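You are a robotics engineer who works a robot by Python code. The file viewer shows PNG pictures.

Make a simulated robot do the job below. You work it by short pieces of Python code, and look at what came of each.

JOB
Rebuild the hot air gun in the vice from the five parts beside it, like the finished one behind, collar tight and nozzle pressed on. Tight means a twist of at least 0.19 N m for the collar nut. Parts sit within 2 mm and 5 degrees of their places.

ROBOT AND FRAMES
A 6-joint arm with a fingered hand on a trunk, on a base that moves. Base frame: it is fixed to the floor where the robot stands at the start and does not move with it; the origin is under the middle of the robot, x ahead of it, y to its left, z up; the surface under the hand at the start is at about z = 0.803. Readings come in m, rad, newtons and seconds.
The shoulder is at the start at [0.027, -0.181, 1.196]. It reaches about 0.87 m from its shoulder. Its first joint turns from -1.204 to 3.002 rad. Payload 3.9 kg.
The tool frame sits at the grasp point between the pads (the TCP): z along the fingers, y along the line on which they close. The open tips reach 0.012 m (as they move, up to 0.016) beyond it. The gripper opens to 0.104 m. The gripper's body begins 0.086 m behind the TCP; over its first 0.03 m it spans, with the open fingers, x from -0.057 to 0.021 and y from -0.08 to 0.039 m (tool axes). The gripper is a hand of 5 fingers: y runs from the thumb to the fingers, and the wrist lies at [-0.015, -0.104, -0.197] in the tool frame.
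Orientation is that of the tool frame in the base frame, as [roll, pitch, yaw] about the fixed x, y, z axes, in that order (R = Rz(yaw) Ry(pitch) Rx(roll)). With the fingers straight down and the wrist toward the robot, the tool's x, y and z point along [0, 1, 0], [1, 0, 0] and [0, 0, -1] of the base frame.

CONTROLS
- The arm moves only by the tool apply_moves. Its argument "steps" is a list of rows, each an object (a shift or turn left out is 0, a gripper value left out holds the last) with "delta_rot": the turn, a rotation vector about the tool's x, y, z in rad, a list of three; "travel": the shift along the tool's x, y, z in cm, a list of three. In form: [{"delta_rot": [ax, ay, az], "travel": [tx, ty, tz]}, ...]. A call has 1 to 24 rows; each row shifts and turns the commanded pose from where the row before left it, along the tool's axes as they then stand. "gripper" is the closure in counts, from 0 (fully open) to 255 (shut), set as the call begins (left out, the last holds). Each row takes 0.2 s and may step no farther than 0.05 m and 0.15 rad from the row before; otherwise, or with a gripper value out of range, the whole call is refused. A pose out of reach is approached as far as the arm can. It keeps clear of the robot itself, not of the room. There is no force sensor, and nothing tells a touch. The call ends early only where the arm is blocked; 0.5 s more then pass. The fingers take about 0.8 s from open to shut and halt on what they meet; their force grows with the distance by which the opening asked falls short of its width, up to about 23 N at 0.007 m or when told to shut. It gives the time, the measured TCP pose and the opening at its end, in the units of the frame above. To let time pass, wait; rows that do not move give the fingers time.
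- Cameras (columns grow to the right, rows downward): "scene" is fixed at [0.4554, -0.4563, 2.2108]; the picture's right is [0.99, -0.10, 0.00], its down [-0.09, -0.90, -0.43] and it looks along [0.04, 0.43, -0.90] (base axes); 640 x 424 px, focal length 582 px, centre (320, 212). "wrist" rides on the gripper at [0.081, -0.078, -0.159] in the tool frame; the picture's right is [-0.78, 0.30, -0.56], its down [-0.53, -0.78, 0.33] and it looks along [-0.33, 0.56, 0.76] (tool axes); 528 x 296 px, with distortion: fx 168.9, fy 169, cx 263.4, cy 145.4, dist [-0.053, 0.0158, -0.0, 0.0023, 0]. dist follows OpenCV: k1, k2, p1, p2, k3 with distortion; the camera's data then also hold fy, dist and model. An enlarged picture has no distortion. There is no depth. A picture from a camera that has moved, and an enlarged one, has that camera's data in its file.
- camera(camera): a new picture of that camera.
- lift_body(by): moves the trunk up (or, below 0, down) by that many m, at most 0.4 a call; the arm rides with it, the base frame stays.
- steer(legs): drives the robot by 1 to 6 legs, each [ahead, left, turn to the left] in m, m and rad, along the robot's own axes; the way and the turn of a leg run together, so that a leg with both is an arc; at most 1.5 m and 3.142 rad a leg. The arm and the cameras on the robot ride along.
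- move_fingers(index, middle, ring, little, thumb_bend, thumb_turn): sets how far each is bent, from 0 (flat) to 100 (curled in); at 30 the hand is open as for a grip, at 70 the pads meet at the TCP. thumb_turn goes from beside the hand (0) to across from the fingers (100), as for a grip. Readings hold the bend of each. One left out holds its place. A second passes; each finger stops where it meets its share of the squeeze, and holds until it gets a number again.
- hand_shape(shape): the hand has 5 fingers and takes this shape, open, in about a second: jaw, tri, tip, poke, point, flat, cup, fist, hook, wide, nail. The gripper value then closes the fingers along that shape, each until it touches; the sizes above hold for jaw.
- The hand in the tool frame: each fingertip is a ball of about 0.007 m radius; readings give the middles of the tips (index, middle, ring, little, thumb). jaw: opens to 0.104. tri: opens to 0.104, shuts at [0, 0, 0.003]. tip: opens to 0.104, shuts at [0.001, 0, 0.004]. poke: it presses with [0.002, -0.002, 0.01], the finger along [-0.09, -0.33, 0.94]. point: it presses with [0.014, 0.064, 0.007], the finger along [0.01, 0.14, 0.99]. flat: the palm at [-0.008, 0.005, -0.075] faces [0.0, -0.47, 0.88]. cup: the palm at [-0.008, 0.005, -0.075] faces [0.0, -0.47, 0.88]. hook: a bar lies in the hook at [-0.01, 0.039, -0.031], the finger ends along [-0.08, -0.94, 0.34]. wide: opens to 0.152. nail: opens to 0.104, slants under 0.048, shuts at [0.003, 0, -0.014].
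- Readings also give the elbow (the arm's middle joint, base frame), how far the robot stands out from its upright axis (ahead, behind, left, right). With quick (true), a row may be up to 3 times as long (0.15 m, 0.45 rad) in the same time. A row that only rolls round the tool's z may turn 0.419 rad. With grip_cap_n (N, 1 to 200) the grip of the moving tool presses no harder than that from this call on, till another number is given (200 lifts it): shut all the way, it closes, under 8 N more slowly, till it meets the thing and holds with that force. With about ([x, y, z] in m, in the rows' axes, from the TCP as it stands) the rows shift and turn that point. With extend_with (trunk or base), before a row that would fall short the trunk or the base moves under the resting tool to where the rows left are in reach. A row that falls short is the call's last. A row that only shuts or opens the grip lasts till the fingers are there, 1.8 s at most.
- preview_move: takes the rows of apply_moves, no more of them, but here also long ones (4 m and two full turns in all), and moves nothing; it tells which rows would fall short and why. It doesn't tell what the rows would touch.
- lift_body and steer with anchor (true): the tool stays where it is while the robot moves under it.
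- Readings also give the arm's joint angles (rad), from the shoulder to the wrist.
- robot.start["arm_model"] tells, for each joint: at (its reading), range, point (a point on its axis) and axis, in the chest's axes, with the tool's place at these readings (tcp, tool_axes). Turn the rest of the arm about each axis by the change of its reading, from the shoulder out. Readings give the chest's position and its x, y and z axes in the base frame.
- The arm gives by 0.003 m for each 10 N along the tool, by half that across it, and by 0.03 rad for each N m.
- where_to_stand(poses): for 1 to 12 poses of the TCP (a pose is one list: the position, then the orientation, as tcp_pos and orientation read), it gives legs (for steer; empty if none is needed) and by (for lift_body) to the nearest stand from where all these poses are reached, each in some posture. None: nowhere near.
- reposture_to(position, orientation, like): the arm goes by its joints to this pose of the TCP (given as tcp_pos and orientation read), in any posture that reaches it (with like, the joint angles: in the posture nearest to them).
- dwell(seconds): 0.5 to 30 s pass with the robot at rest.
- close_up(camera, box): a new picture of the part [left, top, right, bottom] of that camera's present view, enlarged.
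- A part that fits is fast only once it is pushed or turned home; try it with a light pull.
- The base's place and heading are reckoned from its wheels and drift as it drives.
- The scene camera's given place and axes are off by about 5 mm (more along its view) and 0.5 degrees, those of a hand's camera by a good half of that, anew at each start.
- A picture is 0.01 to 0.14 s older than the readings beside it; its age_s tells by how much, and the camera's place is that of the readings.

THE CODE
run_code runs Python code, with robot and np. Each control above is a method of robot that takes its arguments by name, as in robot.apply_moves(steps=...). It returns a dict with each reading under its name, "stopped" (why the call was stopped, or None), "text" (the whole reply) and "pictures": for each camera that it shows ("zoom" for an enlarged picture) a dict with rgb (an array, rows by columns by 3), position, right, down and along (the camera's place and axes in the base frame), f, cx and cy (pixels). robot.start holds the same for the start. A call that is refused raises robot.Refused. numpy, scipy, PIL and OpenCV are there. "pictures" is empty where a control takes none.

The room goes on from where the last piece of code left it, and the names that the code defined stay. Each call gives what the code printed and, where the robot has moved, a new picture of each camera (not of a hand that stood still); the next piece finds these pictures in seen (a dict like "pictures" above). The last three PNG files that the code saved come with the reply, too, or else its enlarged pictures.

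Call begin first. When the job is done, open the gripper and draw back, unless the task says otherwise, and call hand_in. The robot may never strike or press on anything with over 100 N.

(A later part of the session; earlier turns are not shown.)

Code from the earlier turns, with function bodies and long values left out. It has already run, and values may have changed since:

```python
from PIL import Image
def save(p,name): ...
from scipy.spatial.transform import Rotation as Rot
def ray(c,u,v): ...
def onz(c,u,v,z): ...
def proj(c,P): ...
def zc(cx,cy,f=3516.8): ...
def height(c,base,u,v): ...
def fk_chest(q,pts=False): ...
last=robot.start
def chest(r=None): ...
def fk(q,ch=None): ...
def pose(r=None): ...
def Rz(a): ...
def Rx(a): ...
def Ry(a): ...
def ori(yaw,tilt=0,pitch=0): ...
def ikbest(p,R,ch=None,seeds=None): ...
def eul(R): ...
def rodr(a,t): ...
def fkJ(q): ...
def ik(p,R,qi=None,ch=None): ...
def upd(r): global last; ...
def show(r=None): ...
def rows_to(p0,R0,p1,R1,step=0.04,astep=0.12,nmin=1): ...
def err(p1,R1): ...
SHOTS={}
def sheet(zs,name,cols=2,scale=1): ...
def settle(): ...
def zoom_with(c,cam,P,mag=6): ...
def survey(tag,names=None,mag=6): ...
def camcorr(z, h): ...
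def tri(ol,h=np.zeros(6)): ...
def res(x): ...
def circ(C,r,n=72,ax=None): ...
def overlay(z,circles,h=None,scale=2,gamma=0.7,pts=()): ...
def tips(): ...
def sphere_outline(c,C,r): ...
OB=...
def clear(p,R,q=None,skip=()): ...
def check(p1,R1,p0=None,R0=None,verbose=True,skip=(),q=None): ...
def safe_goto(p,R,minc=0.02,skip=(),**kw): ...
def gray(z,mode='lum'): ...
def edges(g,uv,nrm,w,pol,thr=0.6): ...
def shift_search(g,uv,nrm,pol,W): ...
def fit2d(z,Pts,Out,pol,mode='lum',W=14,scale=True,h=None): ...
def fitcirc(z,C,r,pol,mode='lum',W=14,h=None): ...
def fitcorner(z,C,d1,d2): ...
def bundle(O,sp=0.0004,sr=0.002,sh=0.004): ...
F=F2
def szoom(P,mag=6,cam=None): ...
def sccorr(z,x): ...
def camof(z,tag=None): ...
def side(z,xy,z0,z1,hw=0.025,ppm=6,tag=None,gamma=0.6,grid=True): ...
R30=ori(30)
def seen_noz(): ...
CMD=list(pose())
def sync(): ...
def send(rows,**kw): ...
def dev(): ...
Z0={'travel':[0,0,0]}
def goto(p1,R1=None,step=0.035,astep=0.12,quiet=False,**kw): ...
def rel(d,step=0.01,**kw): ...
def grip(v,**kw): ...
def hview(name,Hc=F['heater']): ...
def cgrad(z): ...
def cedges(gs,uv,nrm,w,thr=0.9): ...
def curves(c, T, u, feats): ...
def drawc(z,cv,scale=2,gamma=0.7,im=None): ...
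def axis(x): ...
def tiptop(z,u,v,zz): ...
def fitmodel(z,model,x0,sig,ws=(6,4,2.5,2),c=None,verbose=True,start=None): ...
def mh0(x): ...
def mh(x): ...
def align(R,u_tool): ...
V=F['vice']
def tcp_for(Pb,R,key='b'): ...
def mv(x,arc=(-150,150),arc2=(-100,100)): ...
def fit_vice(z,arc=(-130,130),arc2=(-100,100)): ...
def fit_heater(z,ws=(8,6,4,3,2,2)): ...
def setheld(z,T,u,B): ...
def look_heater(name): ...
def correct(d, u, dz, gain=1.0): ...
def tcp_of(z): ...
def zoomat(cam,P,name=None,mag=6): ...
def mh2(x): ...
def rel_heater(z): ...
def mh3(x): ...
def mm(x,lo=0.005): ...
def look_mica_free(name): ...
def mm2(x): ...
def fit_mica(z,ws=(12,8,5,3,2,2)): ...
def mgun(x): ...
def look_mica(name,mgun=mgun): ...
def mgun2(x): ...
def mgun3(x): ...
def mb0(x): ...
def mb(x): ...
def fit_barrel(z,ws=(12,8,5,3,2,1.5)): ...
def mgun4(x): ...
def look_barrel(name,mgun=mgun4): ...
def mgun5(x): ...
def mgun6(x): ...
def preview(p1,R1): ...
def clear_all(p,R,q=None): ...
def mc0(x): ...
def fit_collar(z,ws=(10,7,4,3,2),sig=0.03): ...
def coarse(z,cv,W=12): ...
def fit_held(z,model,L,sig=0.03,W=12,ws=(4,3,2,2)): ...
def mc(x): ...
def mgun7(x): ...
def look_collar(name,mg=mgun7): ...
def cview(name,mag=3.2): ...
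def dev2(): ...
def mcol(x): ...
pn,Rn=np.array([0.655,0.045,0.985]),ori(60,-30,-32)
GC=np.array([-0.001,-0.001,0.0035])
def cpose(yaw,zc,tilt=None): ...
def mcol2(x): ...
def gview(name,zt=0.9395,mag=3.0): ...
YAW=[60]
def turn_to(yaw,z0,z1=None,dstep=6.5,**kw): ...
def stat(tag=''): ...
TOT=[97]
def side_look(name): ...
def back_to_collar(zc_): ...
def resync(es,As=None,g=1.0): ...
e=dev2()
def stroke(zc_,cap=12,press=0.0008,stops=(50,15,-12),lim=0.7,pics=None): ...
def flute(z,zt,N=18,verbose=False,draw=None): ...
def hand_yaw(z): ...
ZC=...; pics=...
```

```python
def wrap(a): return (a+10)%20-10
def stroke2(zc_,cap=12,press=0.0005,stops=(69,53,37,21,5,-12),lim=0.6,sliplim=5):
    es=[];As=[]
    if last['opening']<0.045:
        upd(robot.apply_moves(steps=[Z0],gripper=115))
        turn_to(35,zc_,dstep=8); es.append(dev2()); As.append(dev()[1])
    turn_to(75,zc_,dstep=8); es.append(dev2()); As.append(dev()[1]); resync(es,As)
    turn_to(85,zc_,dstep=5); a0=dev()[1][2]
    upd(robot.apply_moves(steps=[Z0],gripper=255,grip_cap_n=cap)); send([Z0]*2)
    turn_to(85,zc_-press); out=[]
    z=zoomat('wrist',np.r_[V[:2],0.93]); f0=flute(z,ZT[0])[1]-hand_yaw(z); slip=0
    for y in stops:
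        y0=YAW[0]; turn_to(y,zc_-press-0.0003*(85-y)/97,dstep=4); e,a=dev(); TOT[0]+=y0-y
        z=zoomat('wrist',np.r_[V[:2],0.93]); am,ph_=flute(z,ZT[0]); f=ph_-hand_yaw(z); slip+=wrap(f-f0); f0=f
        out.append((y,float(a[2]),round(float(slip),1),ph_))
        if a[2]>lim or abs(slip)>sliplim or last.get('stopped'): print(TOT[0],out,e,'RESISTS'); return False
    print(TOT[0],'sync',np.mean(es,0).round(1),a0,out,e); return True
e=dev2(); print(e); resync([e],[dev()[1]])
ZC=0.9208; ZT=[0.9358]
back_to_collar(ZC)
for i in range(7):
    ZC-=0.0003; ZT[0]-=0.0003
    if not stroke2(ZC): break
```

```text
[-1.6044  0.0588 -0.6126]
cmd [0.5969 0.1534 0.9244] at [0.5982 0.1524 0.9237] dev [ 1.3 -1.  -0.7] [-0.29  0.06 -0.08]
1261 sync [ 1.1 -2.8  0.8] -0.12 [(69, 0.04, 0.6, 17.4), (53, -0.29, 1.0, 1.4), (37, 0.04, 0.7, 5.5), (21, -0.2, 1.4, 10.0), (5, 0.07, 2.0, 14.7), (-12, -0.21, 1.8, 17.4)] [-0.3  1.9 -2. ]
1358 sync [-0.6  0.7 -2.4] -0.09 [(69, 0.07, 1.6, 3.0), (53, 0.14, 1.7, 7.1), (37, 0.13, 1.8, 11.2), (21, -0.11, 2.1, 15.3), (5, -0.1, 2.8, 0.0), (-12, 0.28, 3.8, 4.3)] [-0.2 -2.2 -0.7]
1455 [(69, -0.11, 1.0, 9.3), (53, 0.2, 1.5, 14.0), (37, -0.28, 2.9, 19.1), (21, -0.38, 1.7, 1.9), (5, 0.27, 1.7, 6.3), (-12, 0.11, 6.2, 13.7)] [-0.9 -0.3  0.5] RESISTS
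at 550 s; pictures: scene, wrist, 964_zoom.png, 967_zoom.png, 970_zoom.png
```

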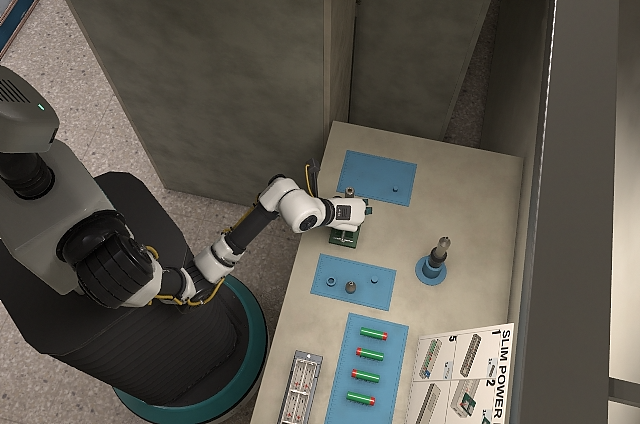

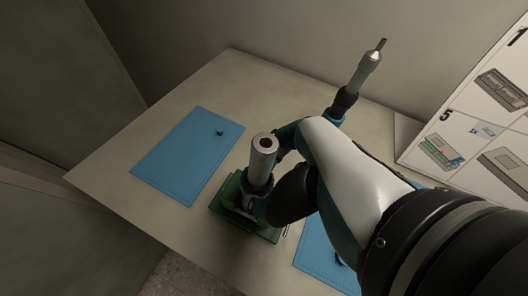

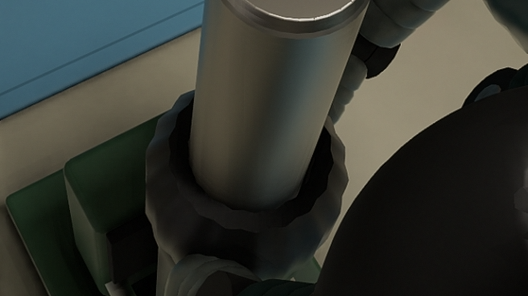

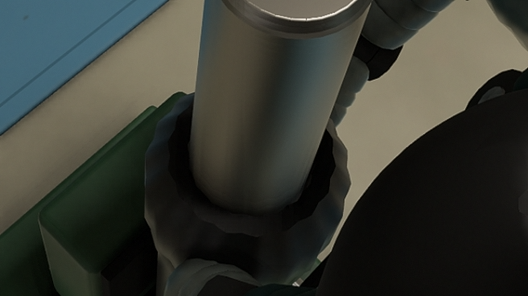

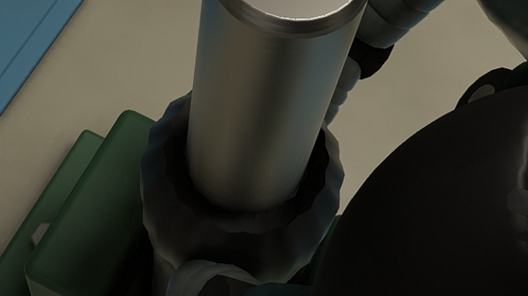

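```python
ST8=tuple(range(77,-13,-8))
for i in range(3):
    ZC-=0.0002; ZT[0]-=0.0003
    if not stroke2(ZC,stops=ST8,sliplim=10,lim=0.7): break
print(tips()*1000,last['opening'])
```

```text
1479 [(77, 0.47, 7.0, 13.5), (69, 0.36, 9.3, 7.7), (61, 0.45, 14.5, 5.1)] [0.2 0.1 0.1] RESISTS
[[  9.2  21.9   4.2]
 [ -9.5  20.9   3.3]
 [-25.5  -3.9 -65.5]
 [-36.9  -6.2 -70.5]
 [ -1.6 -23.9   2.7]] 0.0297
at 561 s; pictures: scene, wrist, 985_zoom.png, 988_zoom.png, 991_zoom.png
```

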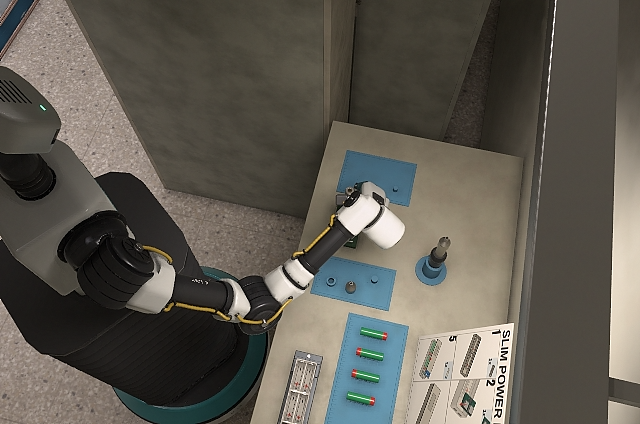

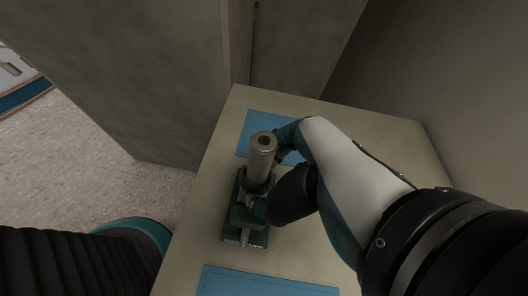

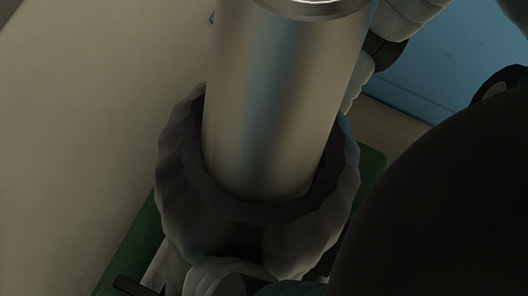

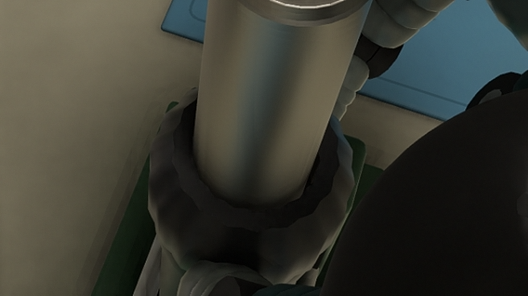

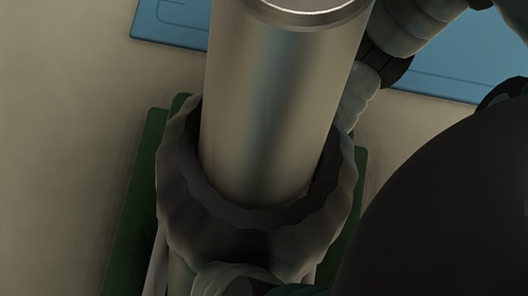

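```python
def rd():
    z=zoomat('wrist',np.r_[V[:2],0.93]); am,ph_=flute(z,ZT[0]); Rm=z['tcp'][1]
    a=np.degrees(Rot.from_matrix(Rm@CMD[1].T).as_rotvec())
    print('yaw',YAW[0],'rotdev',dev()[1],a.round(2),'posdev',((z['tcp'][0]-CMD[0])*1000).round(1),'flute',ph_,am,'open',last['opening'])
    return ph_
rd()
for y in (56,51,46):
    turn_to(y,ZC-0.0006,dstep=2); rd()
upd(robot.apply_moves(steps=[Z0],gripper=115)); send([Z0]*2); print('released'); rd()
```

```text
yaw 61 rotdev [-0.05  0.18  0.45] [-0.19  0.14  0.57] posdev [ 1.9 -0.5  0.3] flute 5.1 0.224 open 0.0297
yaw 56 rotdev [-0.08  0.21  0.49] [-0.2   0.09  0.49] posdev [ 1.3 -0.3  0.1] flute 3.9 0.234 open 0.0297
yaw 51 rotdev [-0.06  0.14  0.82] [-0.14  0.23  0.76] posdev [ 0.9 -1.1 -0.3] flute 1.1 0.223 open 0.0302
yaw 46 rotdev [-0.2   0.06  0.69] [-0.26  0.04  0.66] posdev [ 2.3 -2.3  0.3] flute 18.6 0.229 open 0.0303
released
yaw 46 rotdev [-0.16  0.1   0.12] [-0.19  0.11  0.09] posdev [ 1.9 -0.6 -1.3] flute 18.6 0.224 open 0.0571
at 566 s; pictures: scene, wrist, 1000_zoom.png, 1003_zoom.png, 1007_zoom.png
```

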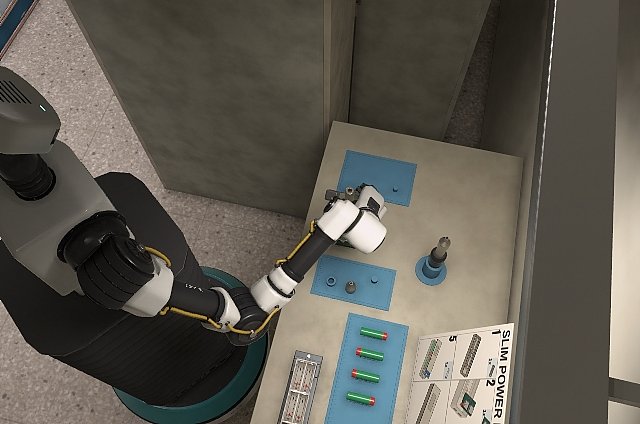

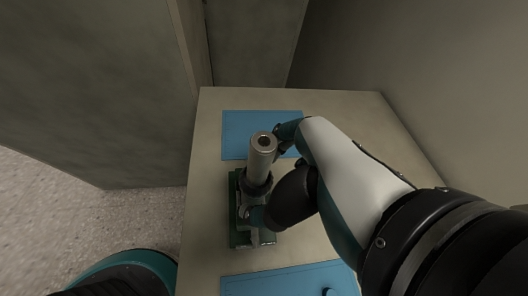

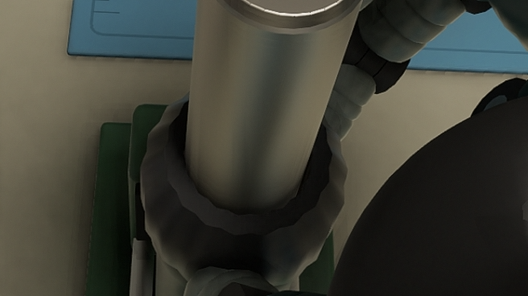

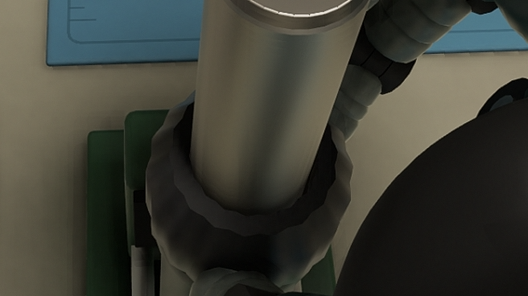

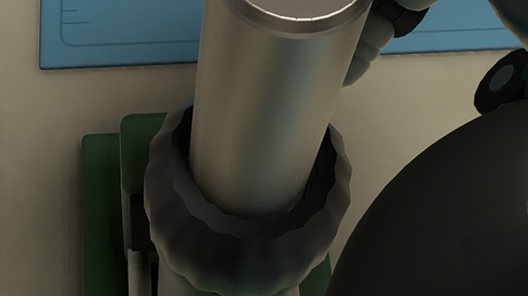

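```python
turn_to(60,ZC,dstep=5); e=dev2(); resync([e],g=0.8); turn_to(56,ZC,dstep=2); print('open'); rd()
upd(robot.apply_moves(steps=[Z0],gripper=255,grip_cap_n=15)); send([Z0]*3); print('closed'); rd(); a0=dev()[1][2]
for y in range(54,39,-2):
    turn_to(y,ZC,dstep=1); rd()
    if dev()[1][2]-a0>0.7: break
upd(robot.apply_moves(steps=[Z0],gripper=115)); send([Z0]*2); print('released'); rd()
```

```text
open
yaw 56 rotdev [-0.15 -0.08  0.03] [-0.06 -0.07 -0.02] posdev [1.9 0.7 0. ] flute 18.4 0.227 open 0.0571
closed
yaw 56 rotdev [-0.11 -0.11  0.06] [-0.08 -0.05  0.07] posdev [ 1.5  1.2 -0.1] flute 18.4 0.229 open 0.0291
yaw 54 rotdev [-0.14  0.2   0.11] [-0.05  0.19 -0.02] posdev [0.1 0.3 0.4] flute 18.3 0.223 open 0.0292
yaw 52 rotdev [-0.18  0.31  0.33] [-0.15  0.25  0.33] posdev [ 0.5 -0.1 -0.9] flute 18.4 0.224 open 0.0291
yaw 50 rotdev [-0.16  0.01  0.5 ] [-0.33  0.07  0.68] posdev [-0.3 -0.1 -1.2] flute 18.6 0.224 open 0.029
yaw 48 rotdev [0.19 0.16 0.58] [0.19 0.19 0.7 ] posdev [-0.6  1.1 -0.9] flute 18.6 0.227 open 0.0293
yaw 46 rotdev [-0.32 -0.14  0.38] [-0.23 -0.14  0.48] posdev [-0.   0.4  0.3] flute 18.4 0.228 open 0.0292
yaw 44 rotdev [ 0.1  -0.08  0.69] [ 0.1  -0.08  0.69] posdev [ 0.2  0.6 -0.3] flute 15.4 0.222 open 0.0284
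yaw 42 rotdev [ 0.13 -0.2   0.57] [-0.04 -0.24  0.72] posdev [ 1.  -0.3 -0.3] flute 13.3 0.225 open 0.0289
yaw 40 rotdev [ 0.19 -0.28  0.29] [ 0.13 -0.31  0.47] posdev [ 0.1  1.4 -1.1] flute 13.3 0.221 open 0.0278
released
yaw 40 rotdev [ 0.23 -0.24  0.11] [ 0.07 -0.2   0.18] posdev [-0.1  1.3  0. ] flute 13.4 0.226 open 0.0577
at 580 s; pictures: scene, wrist, 1038_zoom.png, 1041_zoom.png, 1045_zoom.png
```

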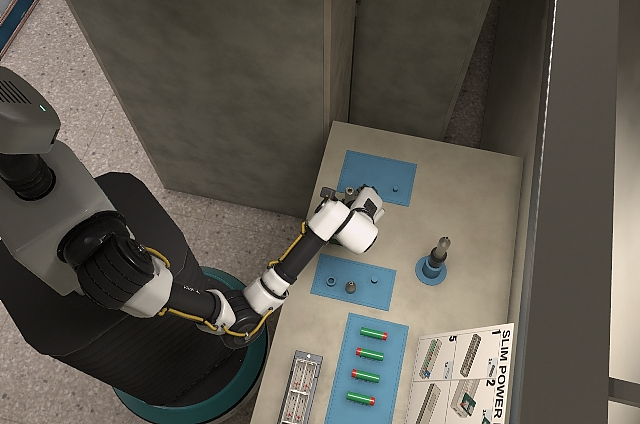

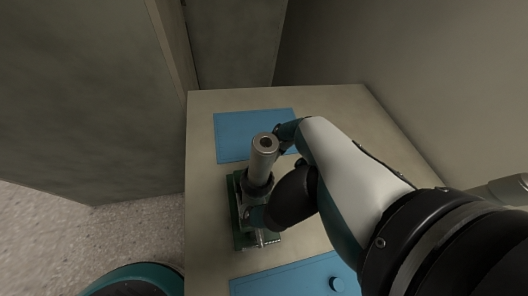

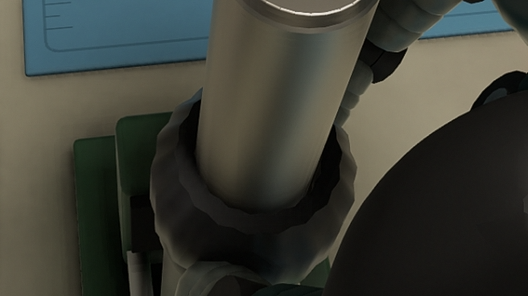

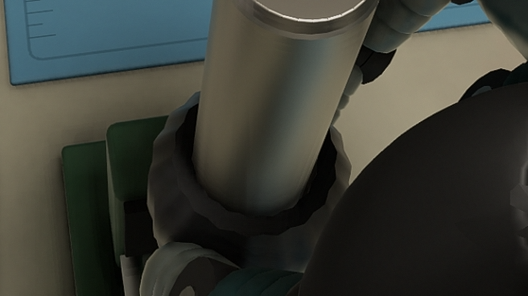

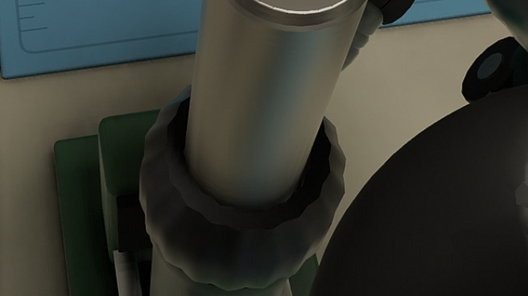

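```python
side_look('s3')
sheet([side(SHOTS['s3b'],V[:2],0.885,0.945,ppm=10,gamma=0.45),side(SHOTS['o_modelcollar'],F['model'][:2],0.875,0.935,tag='o',ppm=10,gamma=0.45)],'a.png')
def mside(x): return x[:3],axis([0,0]),[('c',0,0.0178,-80,80),('c',-x[3],0.0178,-70,70),('c',-x[4],0.01485,-90,90),('c',-x[4],0.0114,-60,60),('l',0.014,0.03,0.016,1),('l',0.014,0.03,0.016,-1),('l',-0.055,-0.035,0.011,1),('l',-0.055,-0.035,0.011,-1)]
ims=[]
for k,tg,x0 in [('s3b',None,list(V-[0,0,0.0145])),('o_modelcollar','o',list(F['model'][:2])+[0.897])]:
    z=SHOTS[k]; x,cv=fitmodel(z,mside,x0+[0.002,0.0262],[.001,.001,.003,.002,.002],ws=(8,5,3,2),c=camof(z,tg)); ims.append(drawc(z,cv,gamma=0.45))
Image.fromarray(ims[0]).save('b.png');Image.fromarray(ims[1]).save('c.png')
```

```text
inliers 120 / 179 x mm [594.6 153.6 907.5   0.   25.4]
inliers 168 / 179 x mm [791.5   1.5 898.5   0.1  25.4]
at 589 s; pictures: scene, wrist, a.png, b.png, c.png
```

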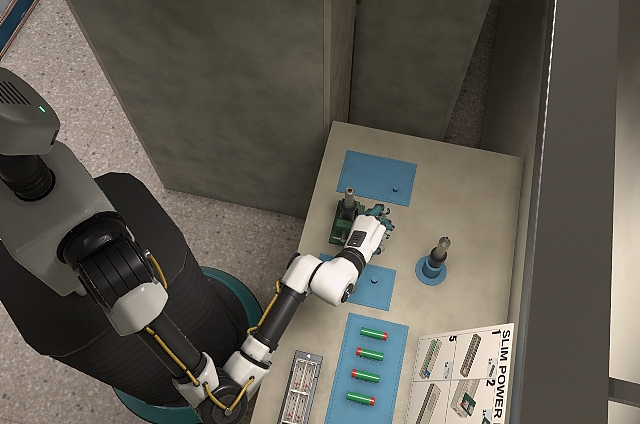

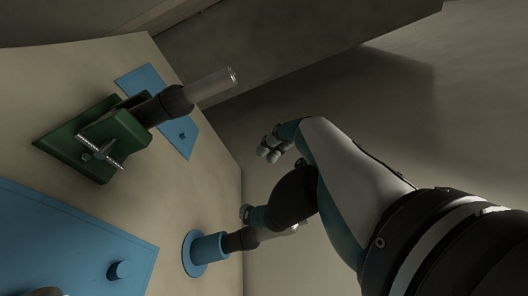

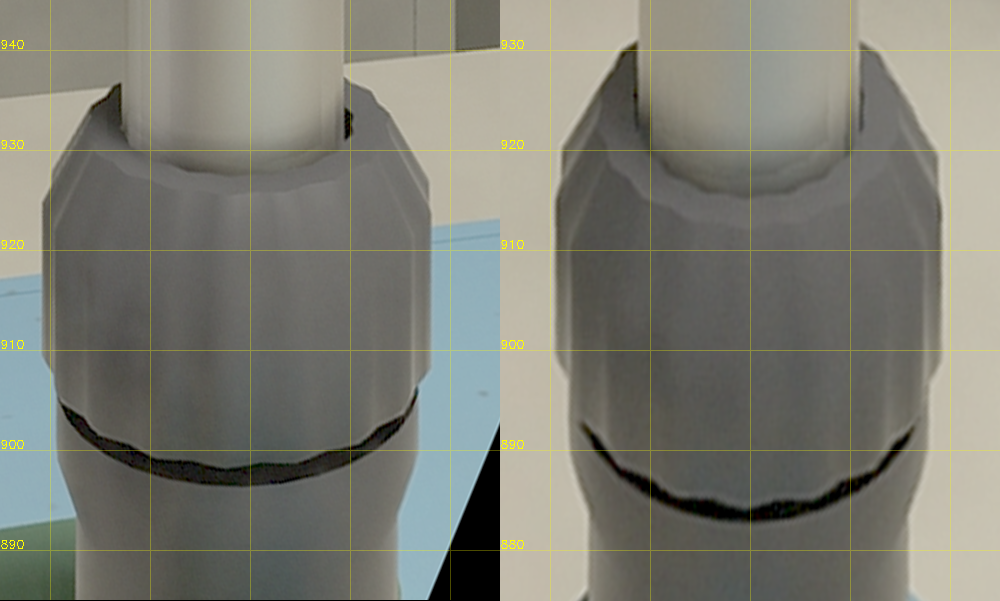

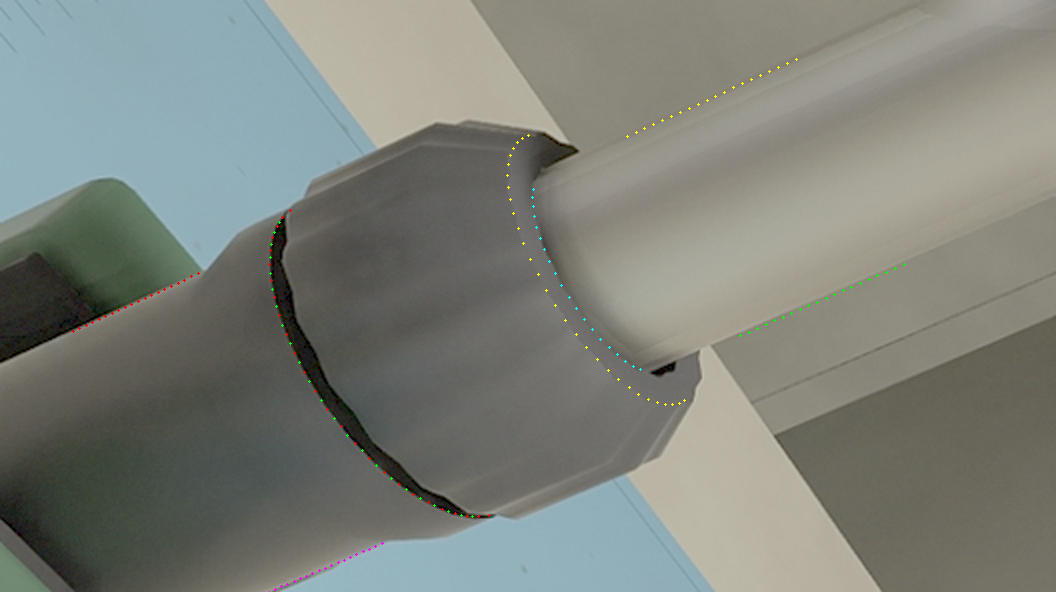

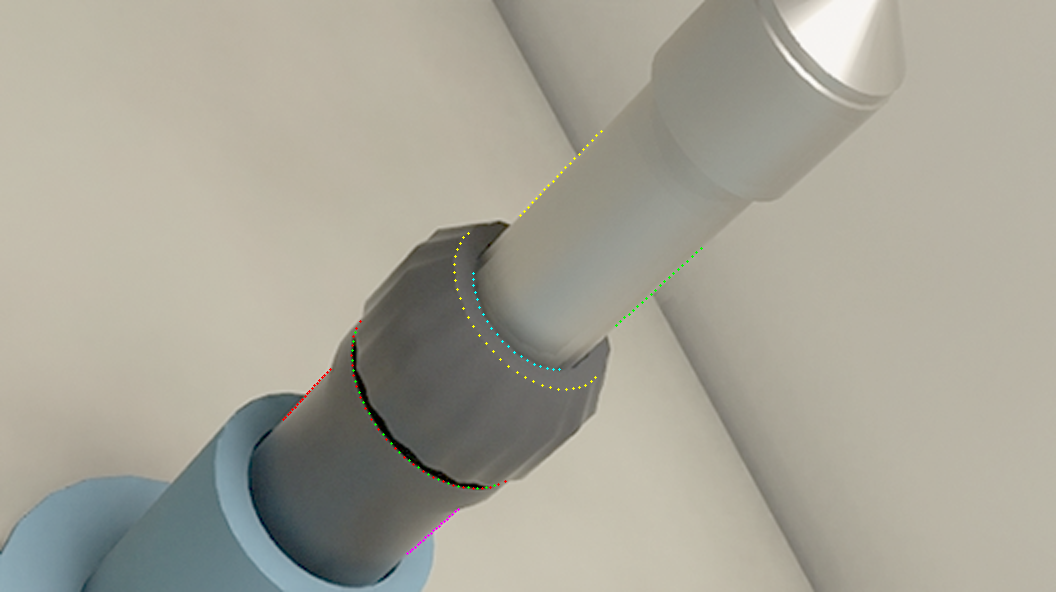

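```python
e=dev2(); resync([e],[dev()[1]]); print(e)
NT=F['nozzle']; G=np.array([-0.001,-0.0003,0]); pz=np.r_[NT[:2],0.8205]-R30@G
goto([0.63,0.05,1.03],ori(40))
grip(140)
safe_goto([0.585,0.0,0.98],R30,minc=0.015)
es=[]
if safe_goto(pz+[0,0,0.06],R30,skip=('nozzle',),step=0.02):
    es.append(dev2()); goto(pz+[0,0,0.04],R30,step=0.01); es.append(dev2()); resync(es,[dev()[1]]); print(es)
    print(check(pz,R30,skip=('nozzle',)), preview(pz,R30))
    z=zoomat('wrist',NT-[0,0,0.022],name='n0')
    LN=0.0462
    def mn0(x): return x[:3],axis([0,0]),[('c',0,0.0032,-180,180),('c',0,0.004,-180,180),('c',x[3],x[4],-180,180),('l',0.029,0.044,x[4],1),('l',0.029,0.044,x[4],-1),('c',x[5],x[4],-80,80)]
    xn,cv=fitmodel(z,mn0,list(NT)+[0.0235,0.013,0.046],[.003,.003,.0002,.002,.0004,.001],ws=(6,4,3,2)); Image.fromarray(drawc(z,cv)).save('a.png')
```

```text
[-1.2445  1.236  -1.0613]
cmd [0.63 0.05 1.03] at [0.6302 0.0498 1.0301] dev [ 0.2 -0.2  0.1] [-0.21  0.17 -0.17]
opening 0.0461 [[8.4, 30.6, 5.0], [-9.6, 30.2, 4.1], [0.2, -30.9, 2.4]]
ik [ 0.06  0.71  0.    2.22  0.54 -1.51  0.44] err 0.0001 clear 0.066 model dq 0.03
cmd [0.585 0.    0.98 ] at [ 0.5861 -0.001   0.9811] dev [ 1.1 -1.   1.1] [ 0.05 -0.08  0.21]
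ik [-0.13  0.63  0.    2.07  0.43 -1.22  0.35] err 0.0002 clear 0.06 table dq 0.05
cmd [ 0.5801 -0.0226  0.8805] at [ 0.5808 -0.0238  0.8807] dev [ 0.7 -1.2  0.2] [ 0.02 -0.03  0.21]
cmd [ 0.5801 -0.0226  0.8605] at [ 0.5808 -0.024   0.8614] dev [ 0.7 -1.4  0.9] [ 0.07 -0.13  0.32]
[array([ 0.8671, -1.1929,  0.4282]), array([ 0.8456, -1.099 ,  0.6676])]
ik [-0.13  0.5   0.    1.91  0.36 -1.09  0.23] err 0.0001 clear -0.001 table dq 0.02
(np.float64(0.00011863037306110375), np.float64(-0.000500000000000056), array([-0.1276,  0.5007,  0.    ,  1.9073,  0.3614, -1.093 ,  0.2314])) every row is in reach
fingertips at the last pose, as now bent (base frame): [[0.603, 0.0, 0.816], [0.612, -0.015, 0.816], [0.587, -0.047, 0.875], [0.592, -0.057, 0.882], [0.553, -0.038, 0.817]]
inliers 213 / 246 x mm [580.  -23.6 848.5  24.   13.2  45.1]
at 596 s; pictures: scene, wrist, a.png
```

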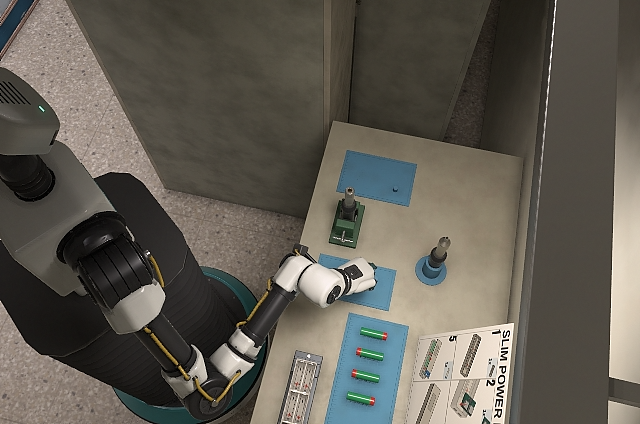

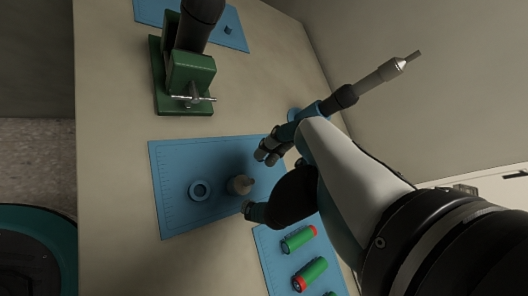

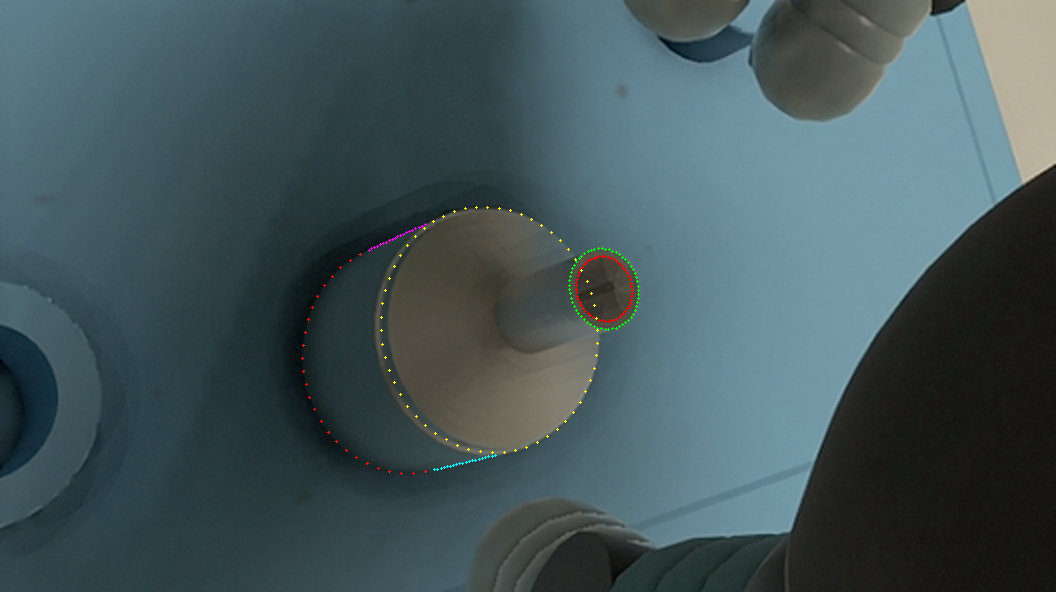

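```python
pz[2]=0.8195
goto(pz+[0,0,0.012],R30,step=0.01); goto(pz,R30,step=0.005)
def mn(x): return x[:3],axis(x[3:5]),[('c',0,0.0032,-180,180),('c',0,0.004,-180,180),('c',0.024,0.0132,-170,-60),('c',0.024,0.0132,60,170),('c',0.0451,0.0132,-70,45)]
z=zoomat('wrist',NT-[0,0,0.022],name='n1'); p,R=z['tcp']
x,cv=fitmodel(z,mn,list(NT)+[0,0],[.003,.003,.0002,.003,.003],ws=(8,5,3,2)); t=R.T@(x[:3]-p); print(t*1000); Image.fromarray(drawc(z,cv)).save('a.png')
if np.hypot(t[0]-G[0],t[1]-G[1])>0.0008: rel(CMD[1]@np.array([t[0]-G[0],t[1]-G[1],0]))
grip(255,grip_cap_n=5); send([Z0]*3); grip(255,grip_cap_n=14); send([Z0]*3)
tz=(t[2]-(NT[2]-pz[2]))/2; print(tz)
held={'t':np.array([G[0],G[1],tz]),'u':np.array([0,0,-1.])}
z=zoomat('wrist',NT-[0,0,0.022],name='n2'); B,u,cv=fit_held(z,mn,LN); Image.fromarray(drawc(z,cv)).save('b.png')
rel([0,0,0.03],step=0.005)
z=zoomat('wrist',NT+[0,0,0.008],name='n3'); B,u,cv=fit_held(z,mn,LN); Image.fromarray(drawc(z,cv)).save('c.png')
```

```text
cmd [ 0.5801 -0.0226  0.8315] at [ 0.5804 -0.0216  0.8311] dev [ 0.3  1.  -0.4] [-0.12 -0.03 -0.19]
cmd [ 0.5801 -0.0226  0.8195] at [ 0.5801 -0.0222  0.8185] dev [ 0.   0.4 -1. ] [-0.12 -0.03 -0.19]
inliers 144 / 175 x mm [580.4 -23.2 848.6   0.6  -0.5]
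[ -1.414   -0.5865 -28.397 ]
opening 0.0179 [[8.9, 15.3, 4.9], [-8.9, 15.6, 4.0], [-0.6, -19.2, 3.0]]
opening 0.018 [[9.3, 13.7, 3.5], [-9.4, 15.0, 3.2], [0.3, -17.6, 2.9]]
-0.028705525536293748
inliers 144 / 175 x mm [581.4 -22.7 849.    1.7  15.9]
{'t': array([ -1.3,   0.5, -28.7]), 'u': array([  11. ,    9.2, -999.9]), 'b': array([-1.8,  0.1, 17.4])}
cmd [ 0.5801 -0.0226  0.8495] at [ 0.5795 -0.0226  0.8485] dev [-0.6  0.  -1. ] [-0.12 -0.03 -0.19]
inliers 131 / 175 x mm [582.8 -23.1 878.3  -0.4  21.9]
{'t': array([ -1.3,   0.5, -28.7]), 'u': array([  16.1,   10.5, -999.8]), 'b': array([-2.1, -0. , 17.5])}
at 604 s; pictures: scene, wrist, a.png, b.png, c.png
```

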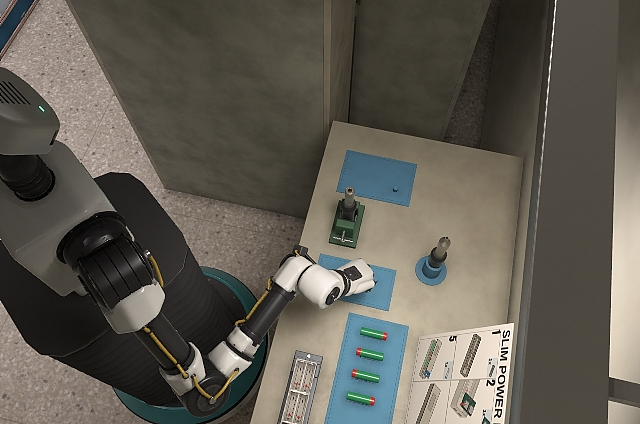

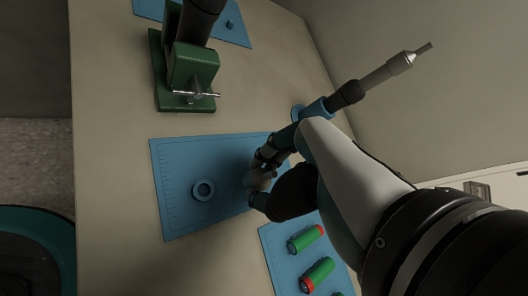

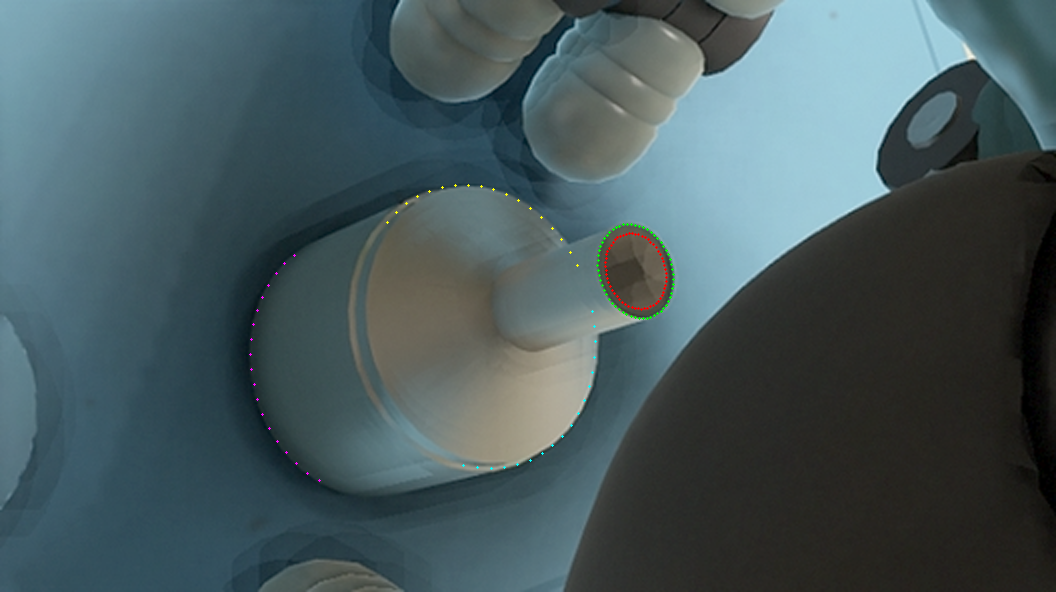

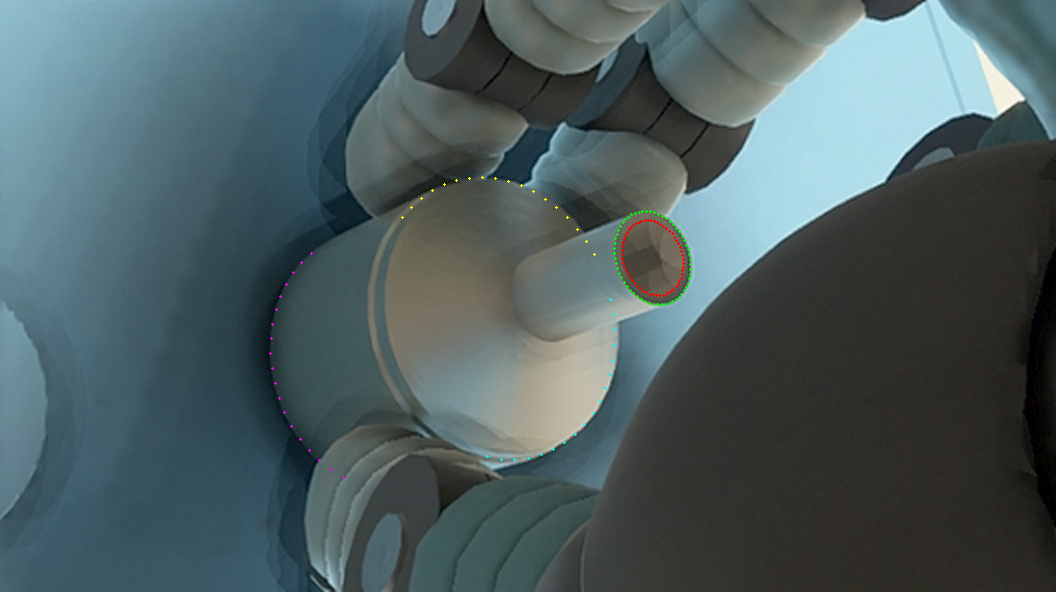

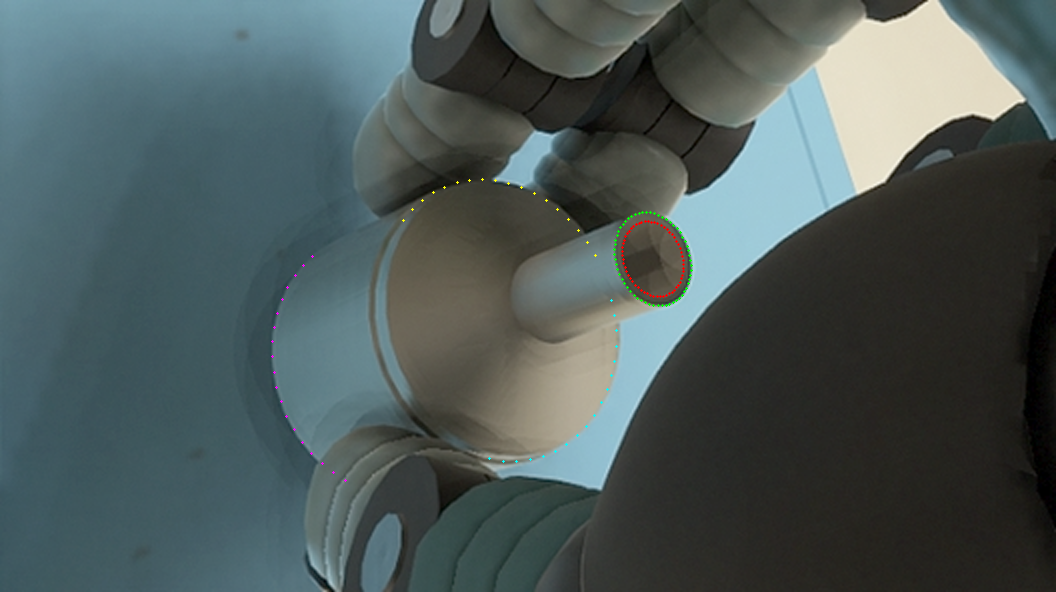

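```python
OB.pop('nozzle')
safe_goto([0.585,0.0,1.055],R30,minc=0.012,step=0.03)
z=zoomat('wrist',CMD[0]+[0,0,0.005],name='n4'); B,u,cv=fit_held(z,mn,LN)
Ra=align(R30,held['u']); BTv=np.array([V[0]-0.0005,V[1]+0.0008,0.9993])
safe_goto(tcp_for(BTv+[0,0,0.032],Ra),Ra,skip=('gun',),step=0.02)
es=[dev2()]
def mgun8(x,top=True): 
    f=[('l',0.012,0.06,0.011,1),('l',0.012,0.06,0.011,-1),('c',0.0663,0.01485,-90,90),('c',0.0663,0.0114,-60,60)]
    if top: f+=[('c',0,0.005,-120,120),('c',0,0.0098,-90,90)]
    return x[:3],axis([0,0]),f
def look_noz(name,mg):
    z=zoomat('wrist',CMD[0]+[0,0,0.005],name=name); B,u,cv=fit_held(z,mn,LN)
    z2=zoomat('wrist',V+[0,0,0.06],name=name+'v',mag=5); Vs,cv2_=fitmodel(z2,mg,BTv,[.003,.003,.0002],ws=(8,5,3,2))
    p,R=z2['tcp']; B=p+R@held['b']; u=R@held['u']; T=B+u*LN
    print('bottom-barrel mm',((B-Vs)*1000).round(2),'top-barrel',((T-Vs)*1000).round(2),'tilt deg',np.degrees(u[:2]).round(2),'barrel seen',((Vs-V)*1000).round(2),'tcp-cmd',((p-CMD[0])*1000).round(1))
    Image.fromarray(drawc(z2,cv2_+curves(camof(z2),T,u,mn(np.zeros(5))[2]),gamma=0.6)).save(name+'v.png'); return B-Vs,u
d,u=look_noz('n5',mgun8)
goto(CMD[0]+[0,0,-0.025],None,step=0.006); es.append(dev2()); print(es)
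d,u=look_noz('n6',lambda x:mgun8(x,False))
```

```text
ik [ 0.2   0.85  0.    2.29  0.71 -1.65  0.55] err 0.0 clear 0.045 table dq 0.05
cmd [ 0.585 -0.     1.055] at [ 0.5833 -0.0006  1.0549] dev [-1.7 -0.6 -0.1] [-0.17 -0.06 -0.14]
inliers 126 / 175 x mm [ 586.5   -0.5 1083.6    0.    26. ]
{'t': array([ -1.3,   0.6, -28.7]), 'u': array([  19.4,   11.2, -999.7]), 'b': array([-2.2,  0. , 17.4])}
ik [ 0.58 -0.07  0.    1.95 -0.08 -1.86  0.02] err 0.0 clear 0.092 coll dq 0.13
cmd [0.5942 0.1552 1.0488] at [0.5963 0.1565 1.0481] dev [ 2.1  1.3 -0.7] [-0.05 -0.32 -0.26]
inliers 135 / 175 x mm [ 599.   155.2 1077.9   22.8  -24. ]
{'t': array([ -2.4,   1.2, -28.8]), 'u': array([ -15.5,   23.3, -999.6]), 'b': array([-1.7,  0.1, 17.4])}
inliers 107 / 160 x mm [595.6 154.2 999.3]
bottom-barrel mm [ 2.33  2.1  32.46] top-barrel [ 3.38  0.99 78.64] tilt deg [ 1.3  -1.37] barrel seen [-0.19  1.26 78.64] tcp-cmd [2.7 2.1 0.4]
cmd [0.5942 0.1552 1.0238] at [0.5957 0.156  1.0248] dev [1.5 0.8 1. ] [-0.   -0.16 -0.26]
[array([ 2.4126,  1.7219, -0.1538]), array([1.5358, 0.7641, 0.5699])]
inliers 128 / 175 x mm [ 597.1  154.2 1052.6    7.7  -12.8]
{'t': array([ -1.6,   0.7, -28.7]), 'u': array([   3.6,   15.8, -999.9]), 'b': array([-1.8,  0. , 17.5])}
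inliers 82 / 90 x mm [596.5 153.8 999.3]
bottom-barrel mm [0.19 1.01 7.11] top-barrel [ 0.55  0.42 53.31] tilt deg [ 0.44 -0.73] barrel seen [ 0.73  0.84 78.68] tcp-cmd [1.6 0.7 0.1]
at 610 s; pictures: scene, wrist, n5v.png, n6v.png
```

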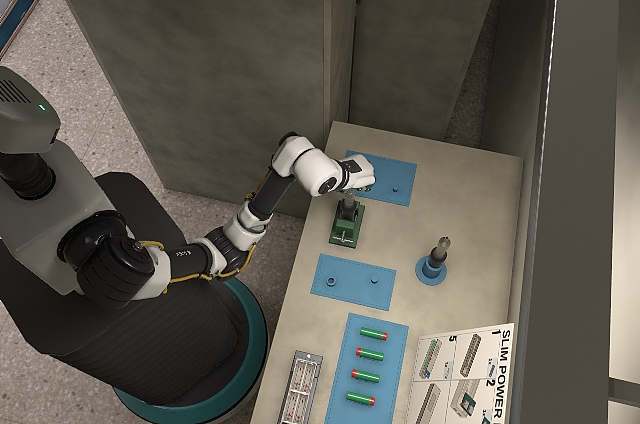

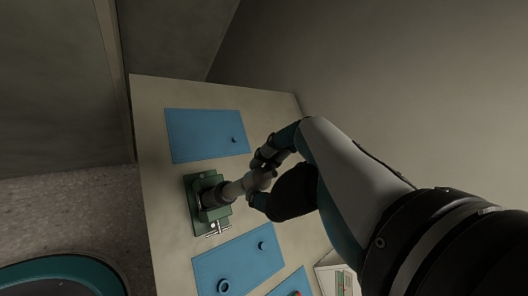

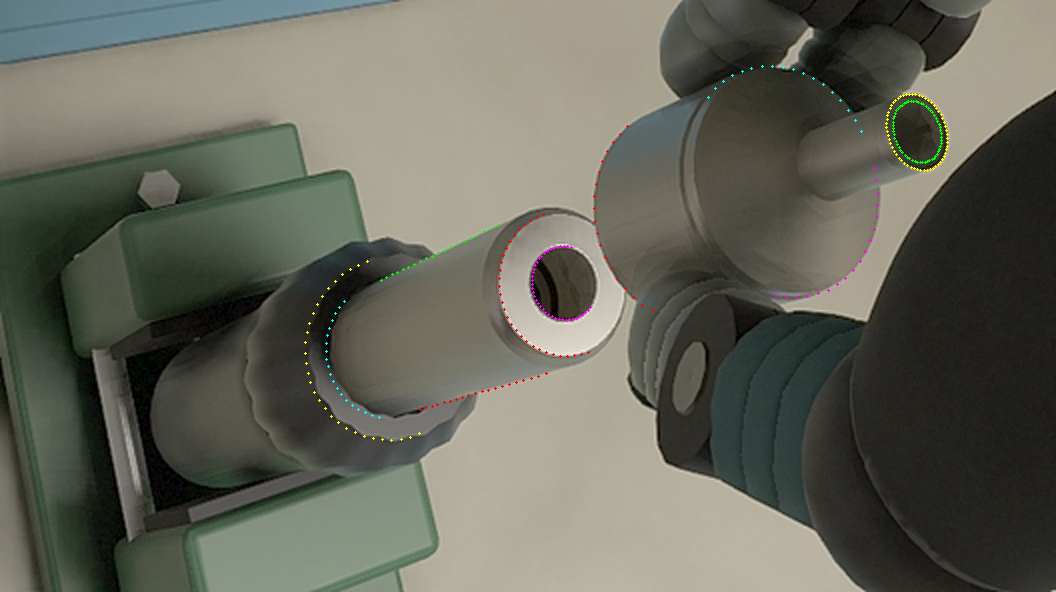

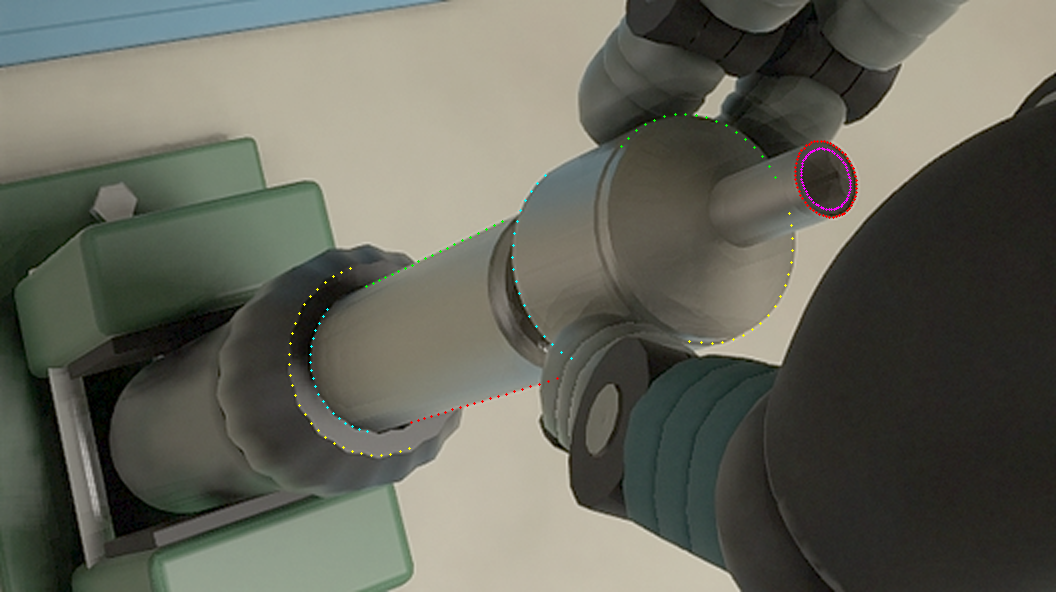

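```python
uh=(u+[0,0,1.]);uh/=np.linalg.norm(uh)
correct(d,uh,-0.004,gain=0.9)
def mgun9(x): return x[:3],axis([0,0]),[('l',0.03,0.06,0.011,1),('l',0.03,0.06,0.011,-1),('c',0.0663,0.01485,-90,90),('c',0.0663,0.0114,-60,60)]
d,u=look_noz('n7',mgun9)
if np.hypot(*d[:2])>0.0006: rel([-0.7*d[0],-0.7*d[1],0])
for i in range(5):
    rel([0,0,-0.002],step=0.001,quiet=True); e=dev2(); print(CMD[0][2].round(4),e.round(1),dev()[1])
    if e[2]>2.5: break
d,u=look_noz('n8',mgun9)
```

```text
cmd [0.5939 0.1544 1.0198] at [0.594  0.1559 1.0192] dev [ 0.1  1.5 -0.6] [-0.08  0.14 -0.2 ]
inliers 126 / 175 x mm [ 595.5  153.3 1048.3   11.8   -3.2]
{'t': array([ -1.6,   0.8, -28.7]), 'u': array([   4. ,   15.9, -999.9]), 'b': array([-1.8,  0. , 17.5])}
inliers 83 / 90 x mm [595.  152.8 999.3]
bottom-barrel mm [-0.02  0.64  2.83] top-barrel [ 0.53  0.49 49.03] tilt deg [ 0.68 -0.18] barrel seen [-0.78 -0.13 78.67] tcp-cmd [ 0.1  0.4 -0.2]
cmd [0.5939 0.154  1.0198] at [0.5944 0.1556 1.0194] dev [ 0.5  1.6 -0.4] [-0.13  0.11 -0.26]
1.0178 [1.2 0.8 0.3] [-0.13  0.11 -0.26]
1.0158 [ 0.5 -0.1 -0.8] [-0.13  0.11 -0.26]
1.0138 [ 1.3  0.2 -0.3] [-0.13  0.11 -0.26]
1.0118 [ 0.4  0.3 -0.9] [-0.18  0.21 -0.26]
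1.0098 [ 0.5 -0.4 -0.4] [-0.13  0.11 -0.26]
inliers 118 / 175 x mm [ 596.4  152.  1038.4    8.4   -1.6]
{'t': array([ -1.6,   0.7, -28.7]), 'u': array([   5.4,   12.7, -999.9]), 'b': array([-1.9,  0.2, 17.5])}
inliers 83 / 90 x mm [595.9 152.1 999.3]
bottom-barrel mm [ 0.11 -0.01 -7.12] top-barrel [ 0.49 -0.08 39.08] tilt deg [ 0.48 -0.09] barrel seen [ 0.07 -0.84 78.68] tcp-cmd [ 1.  -0.5 -0.1]
at 616 s; pictures: scene, wrist, n7v.png, n8v.png
```

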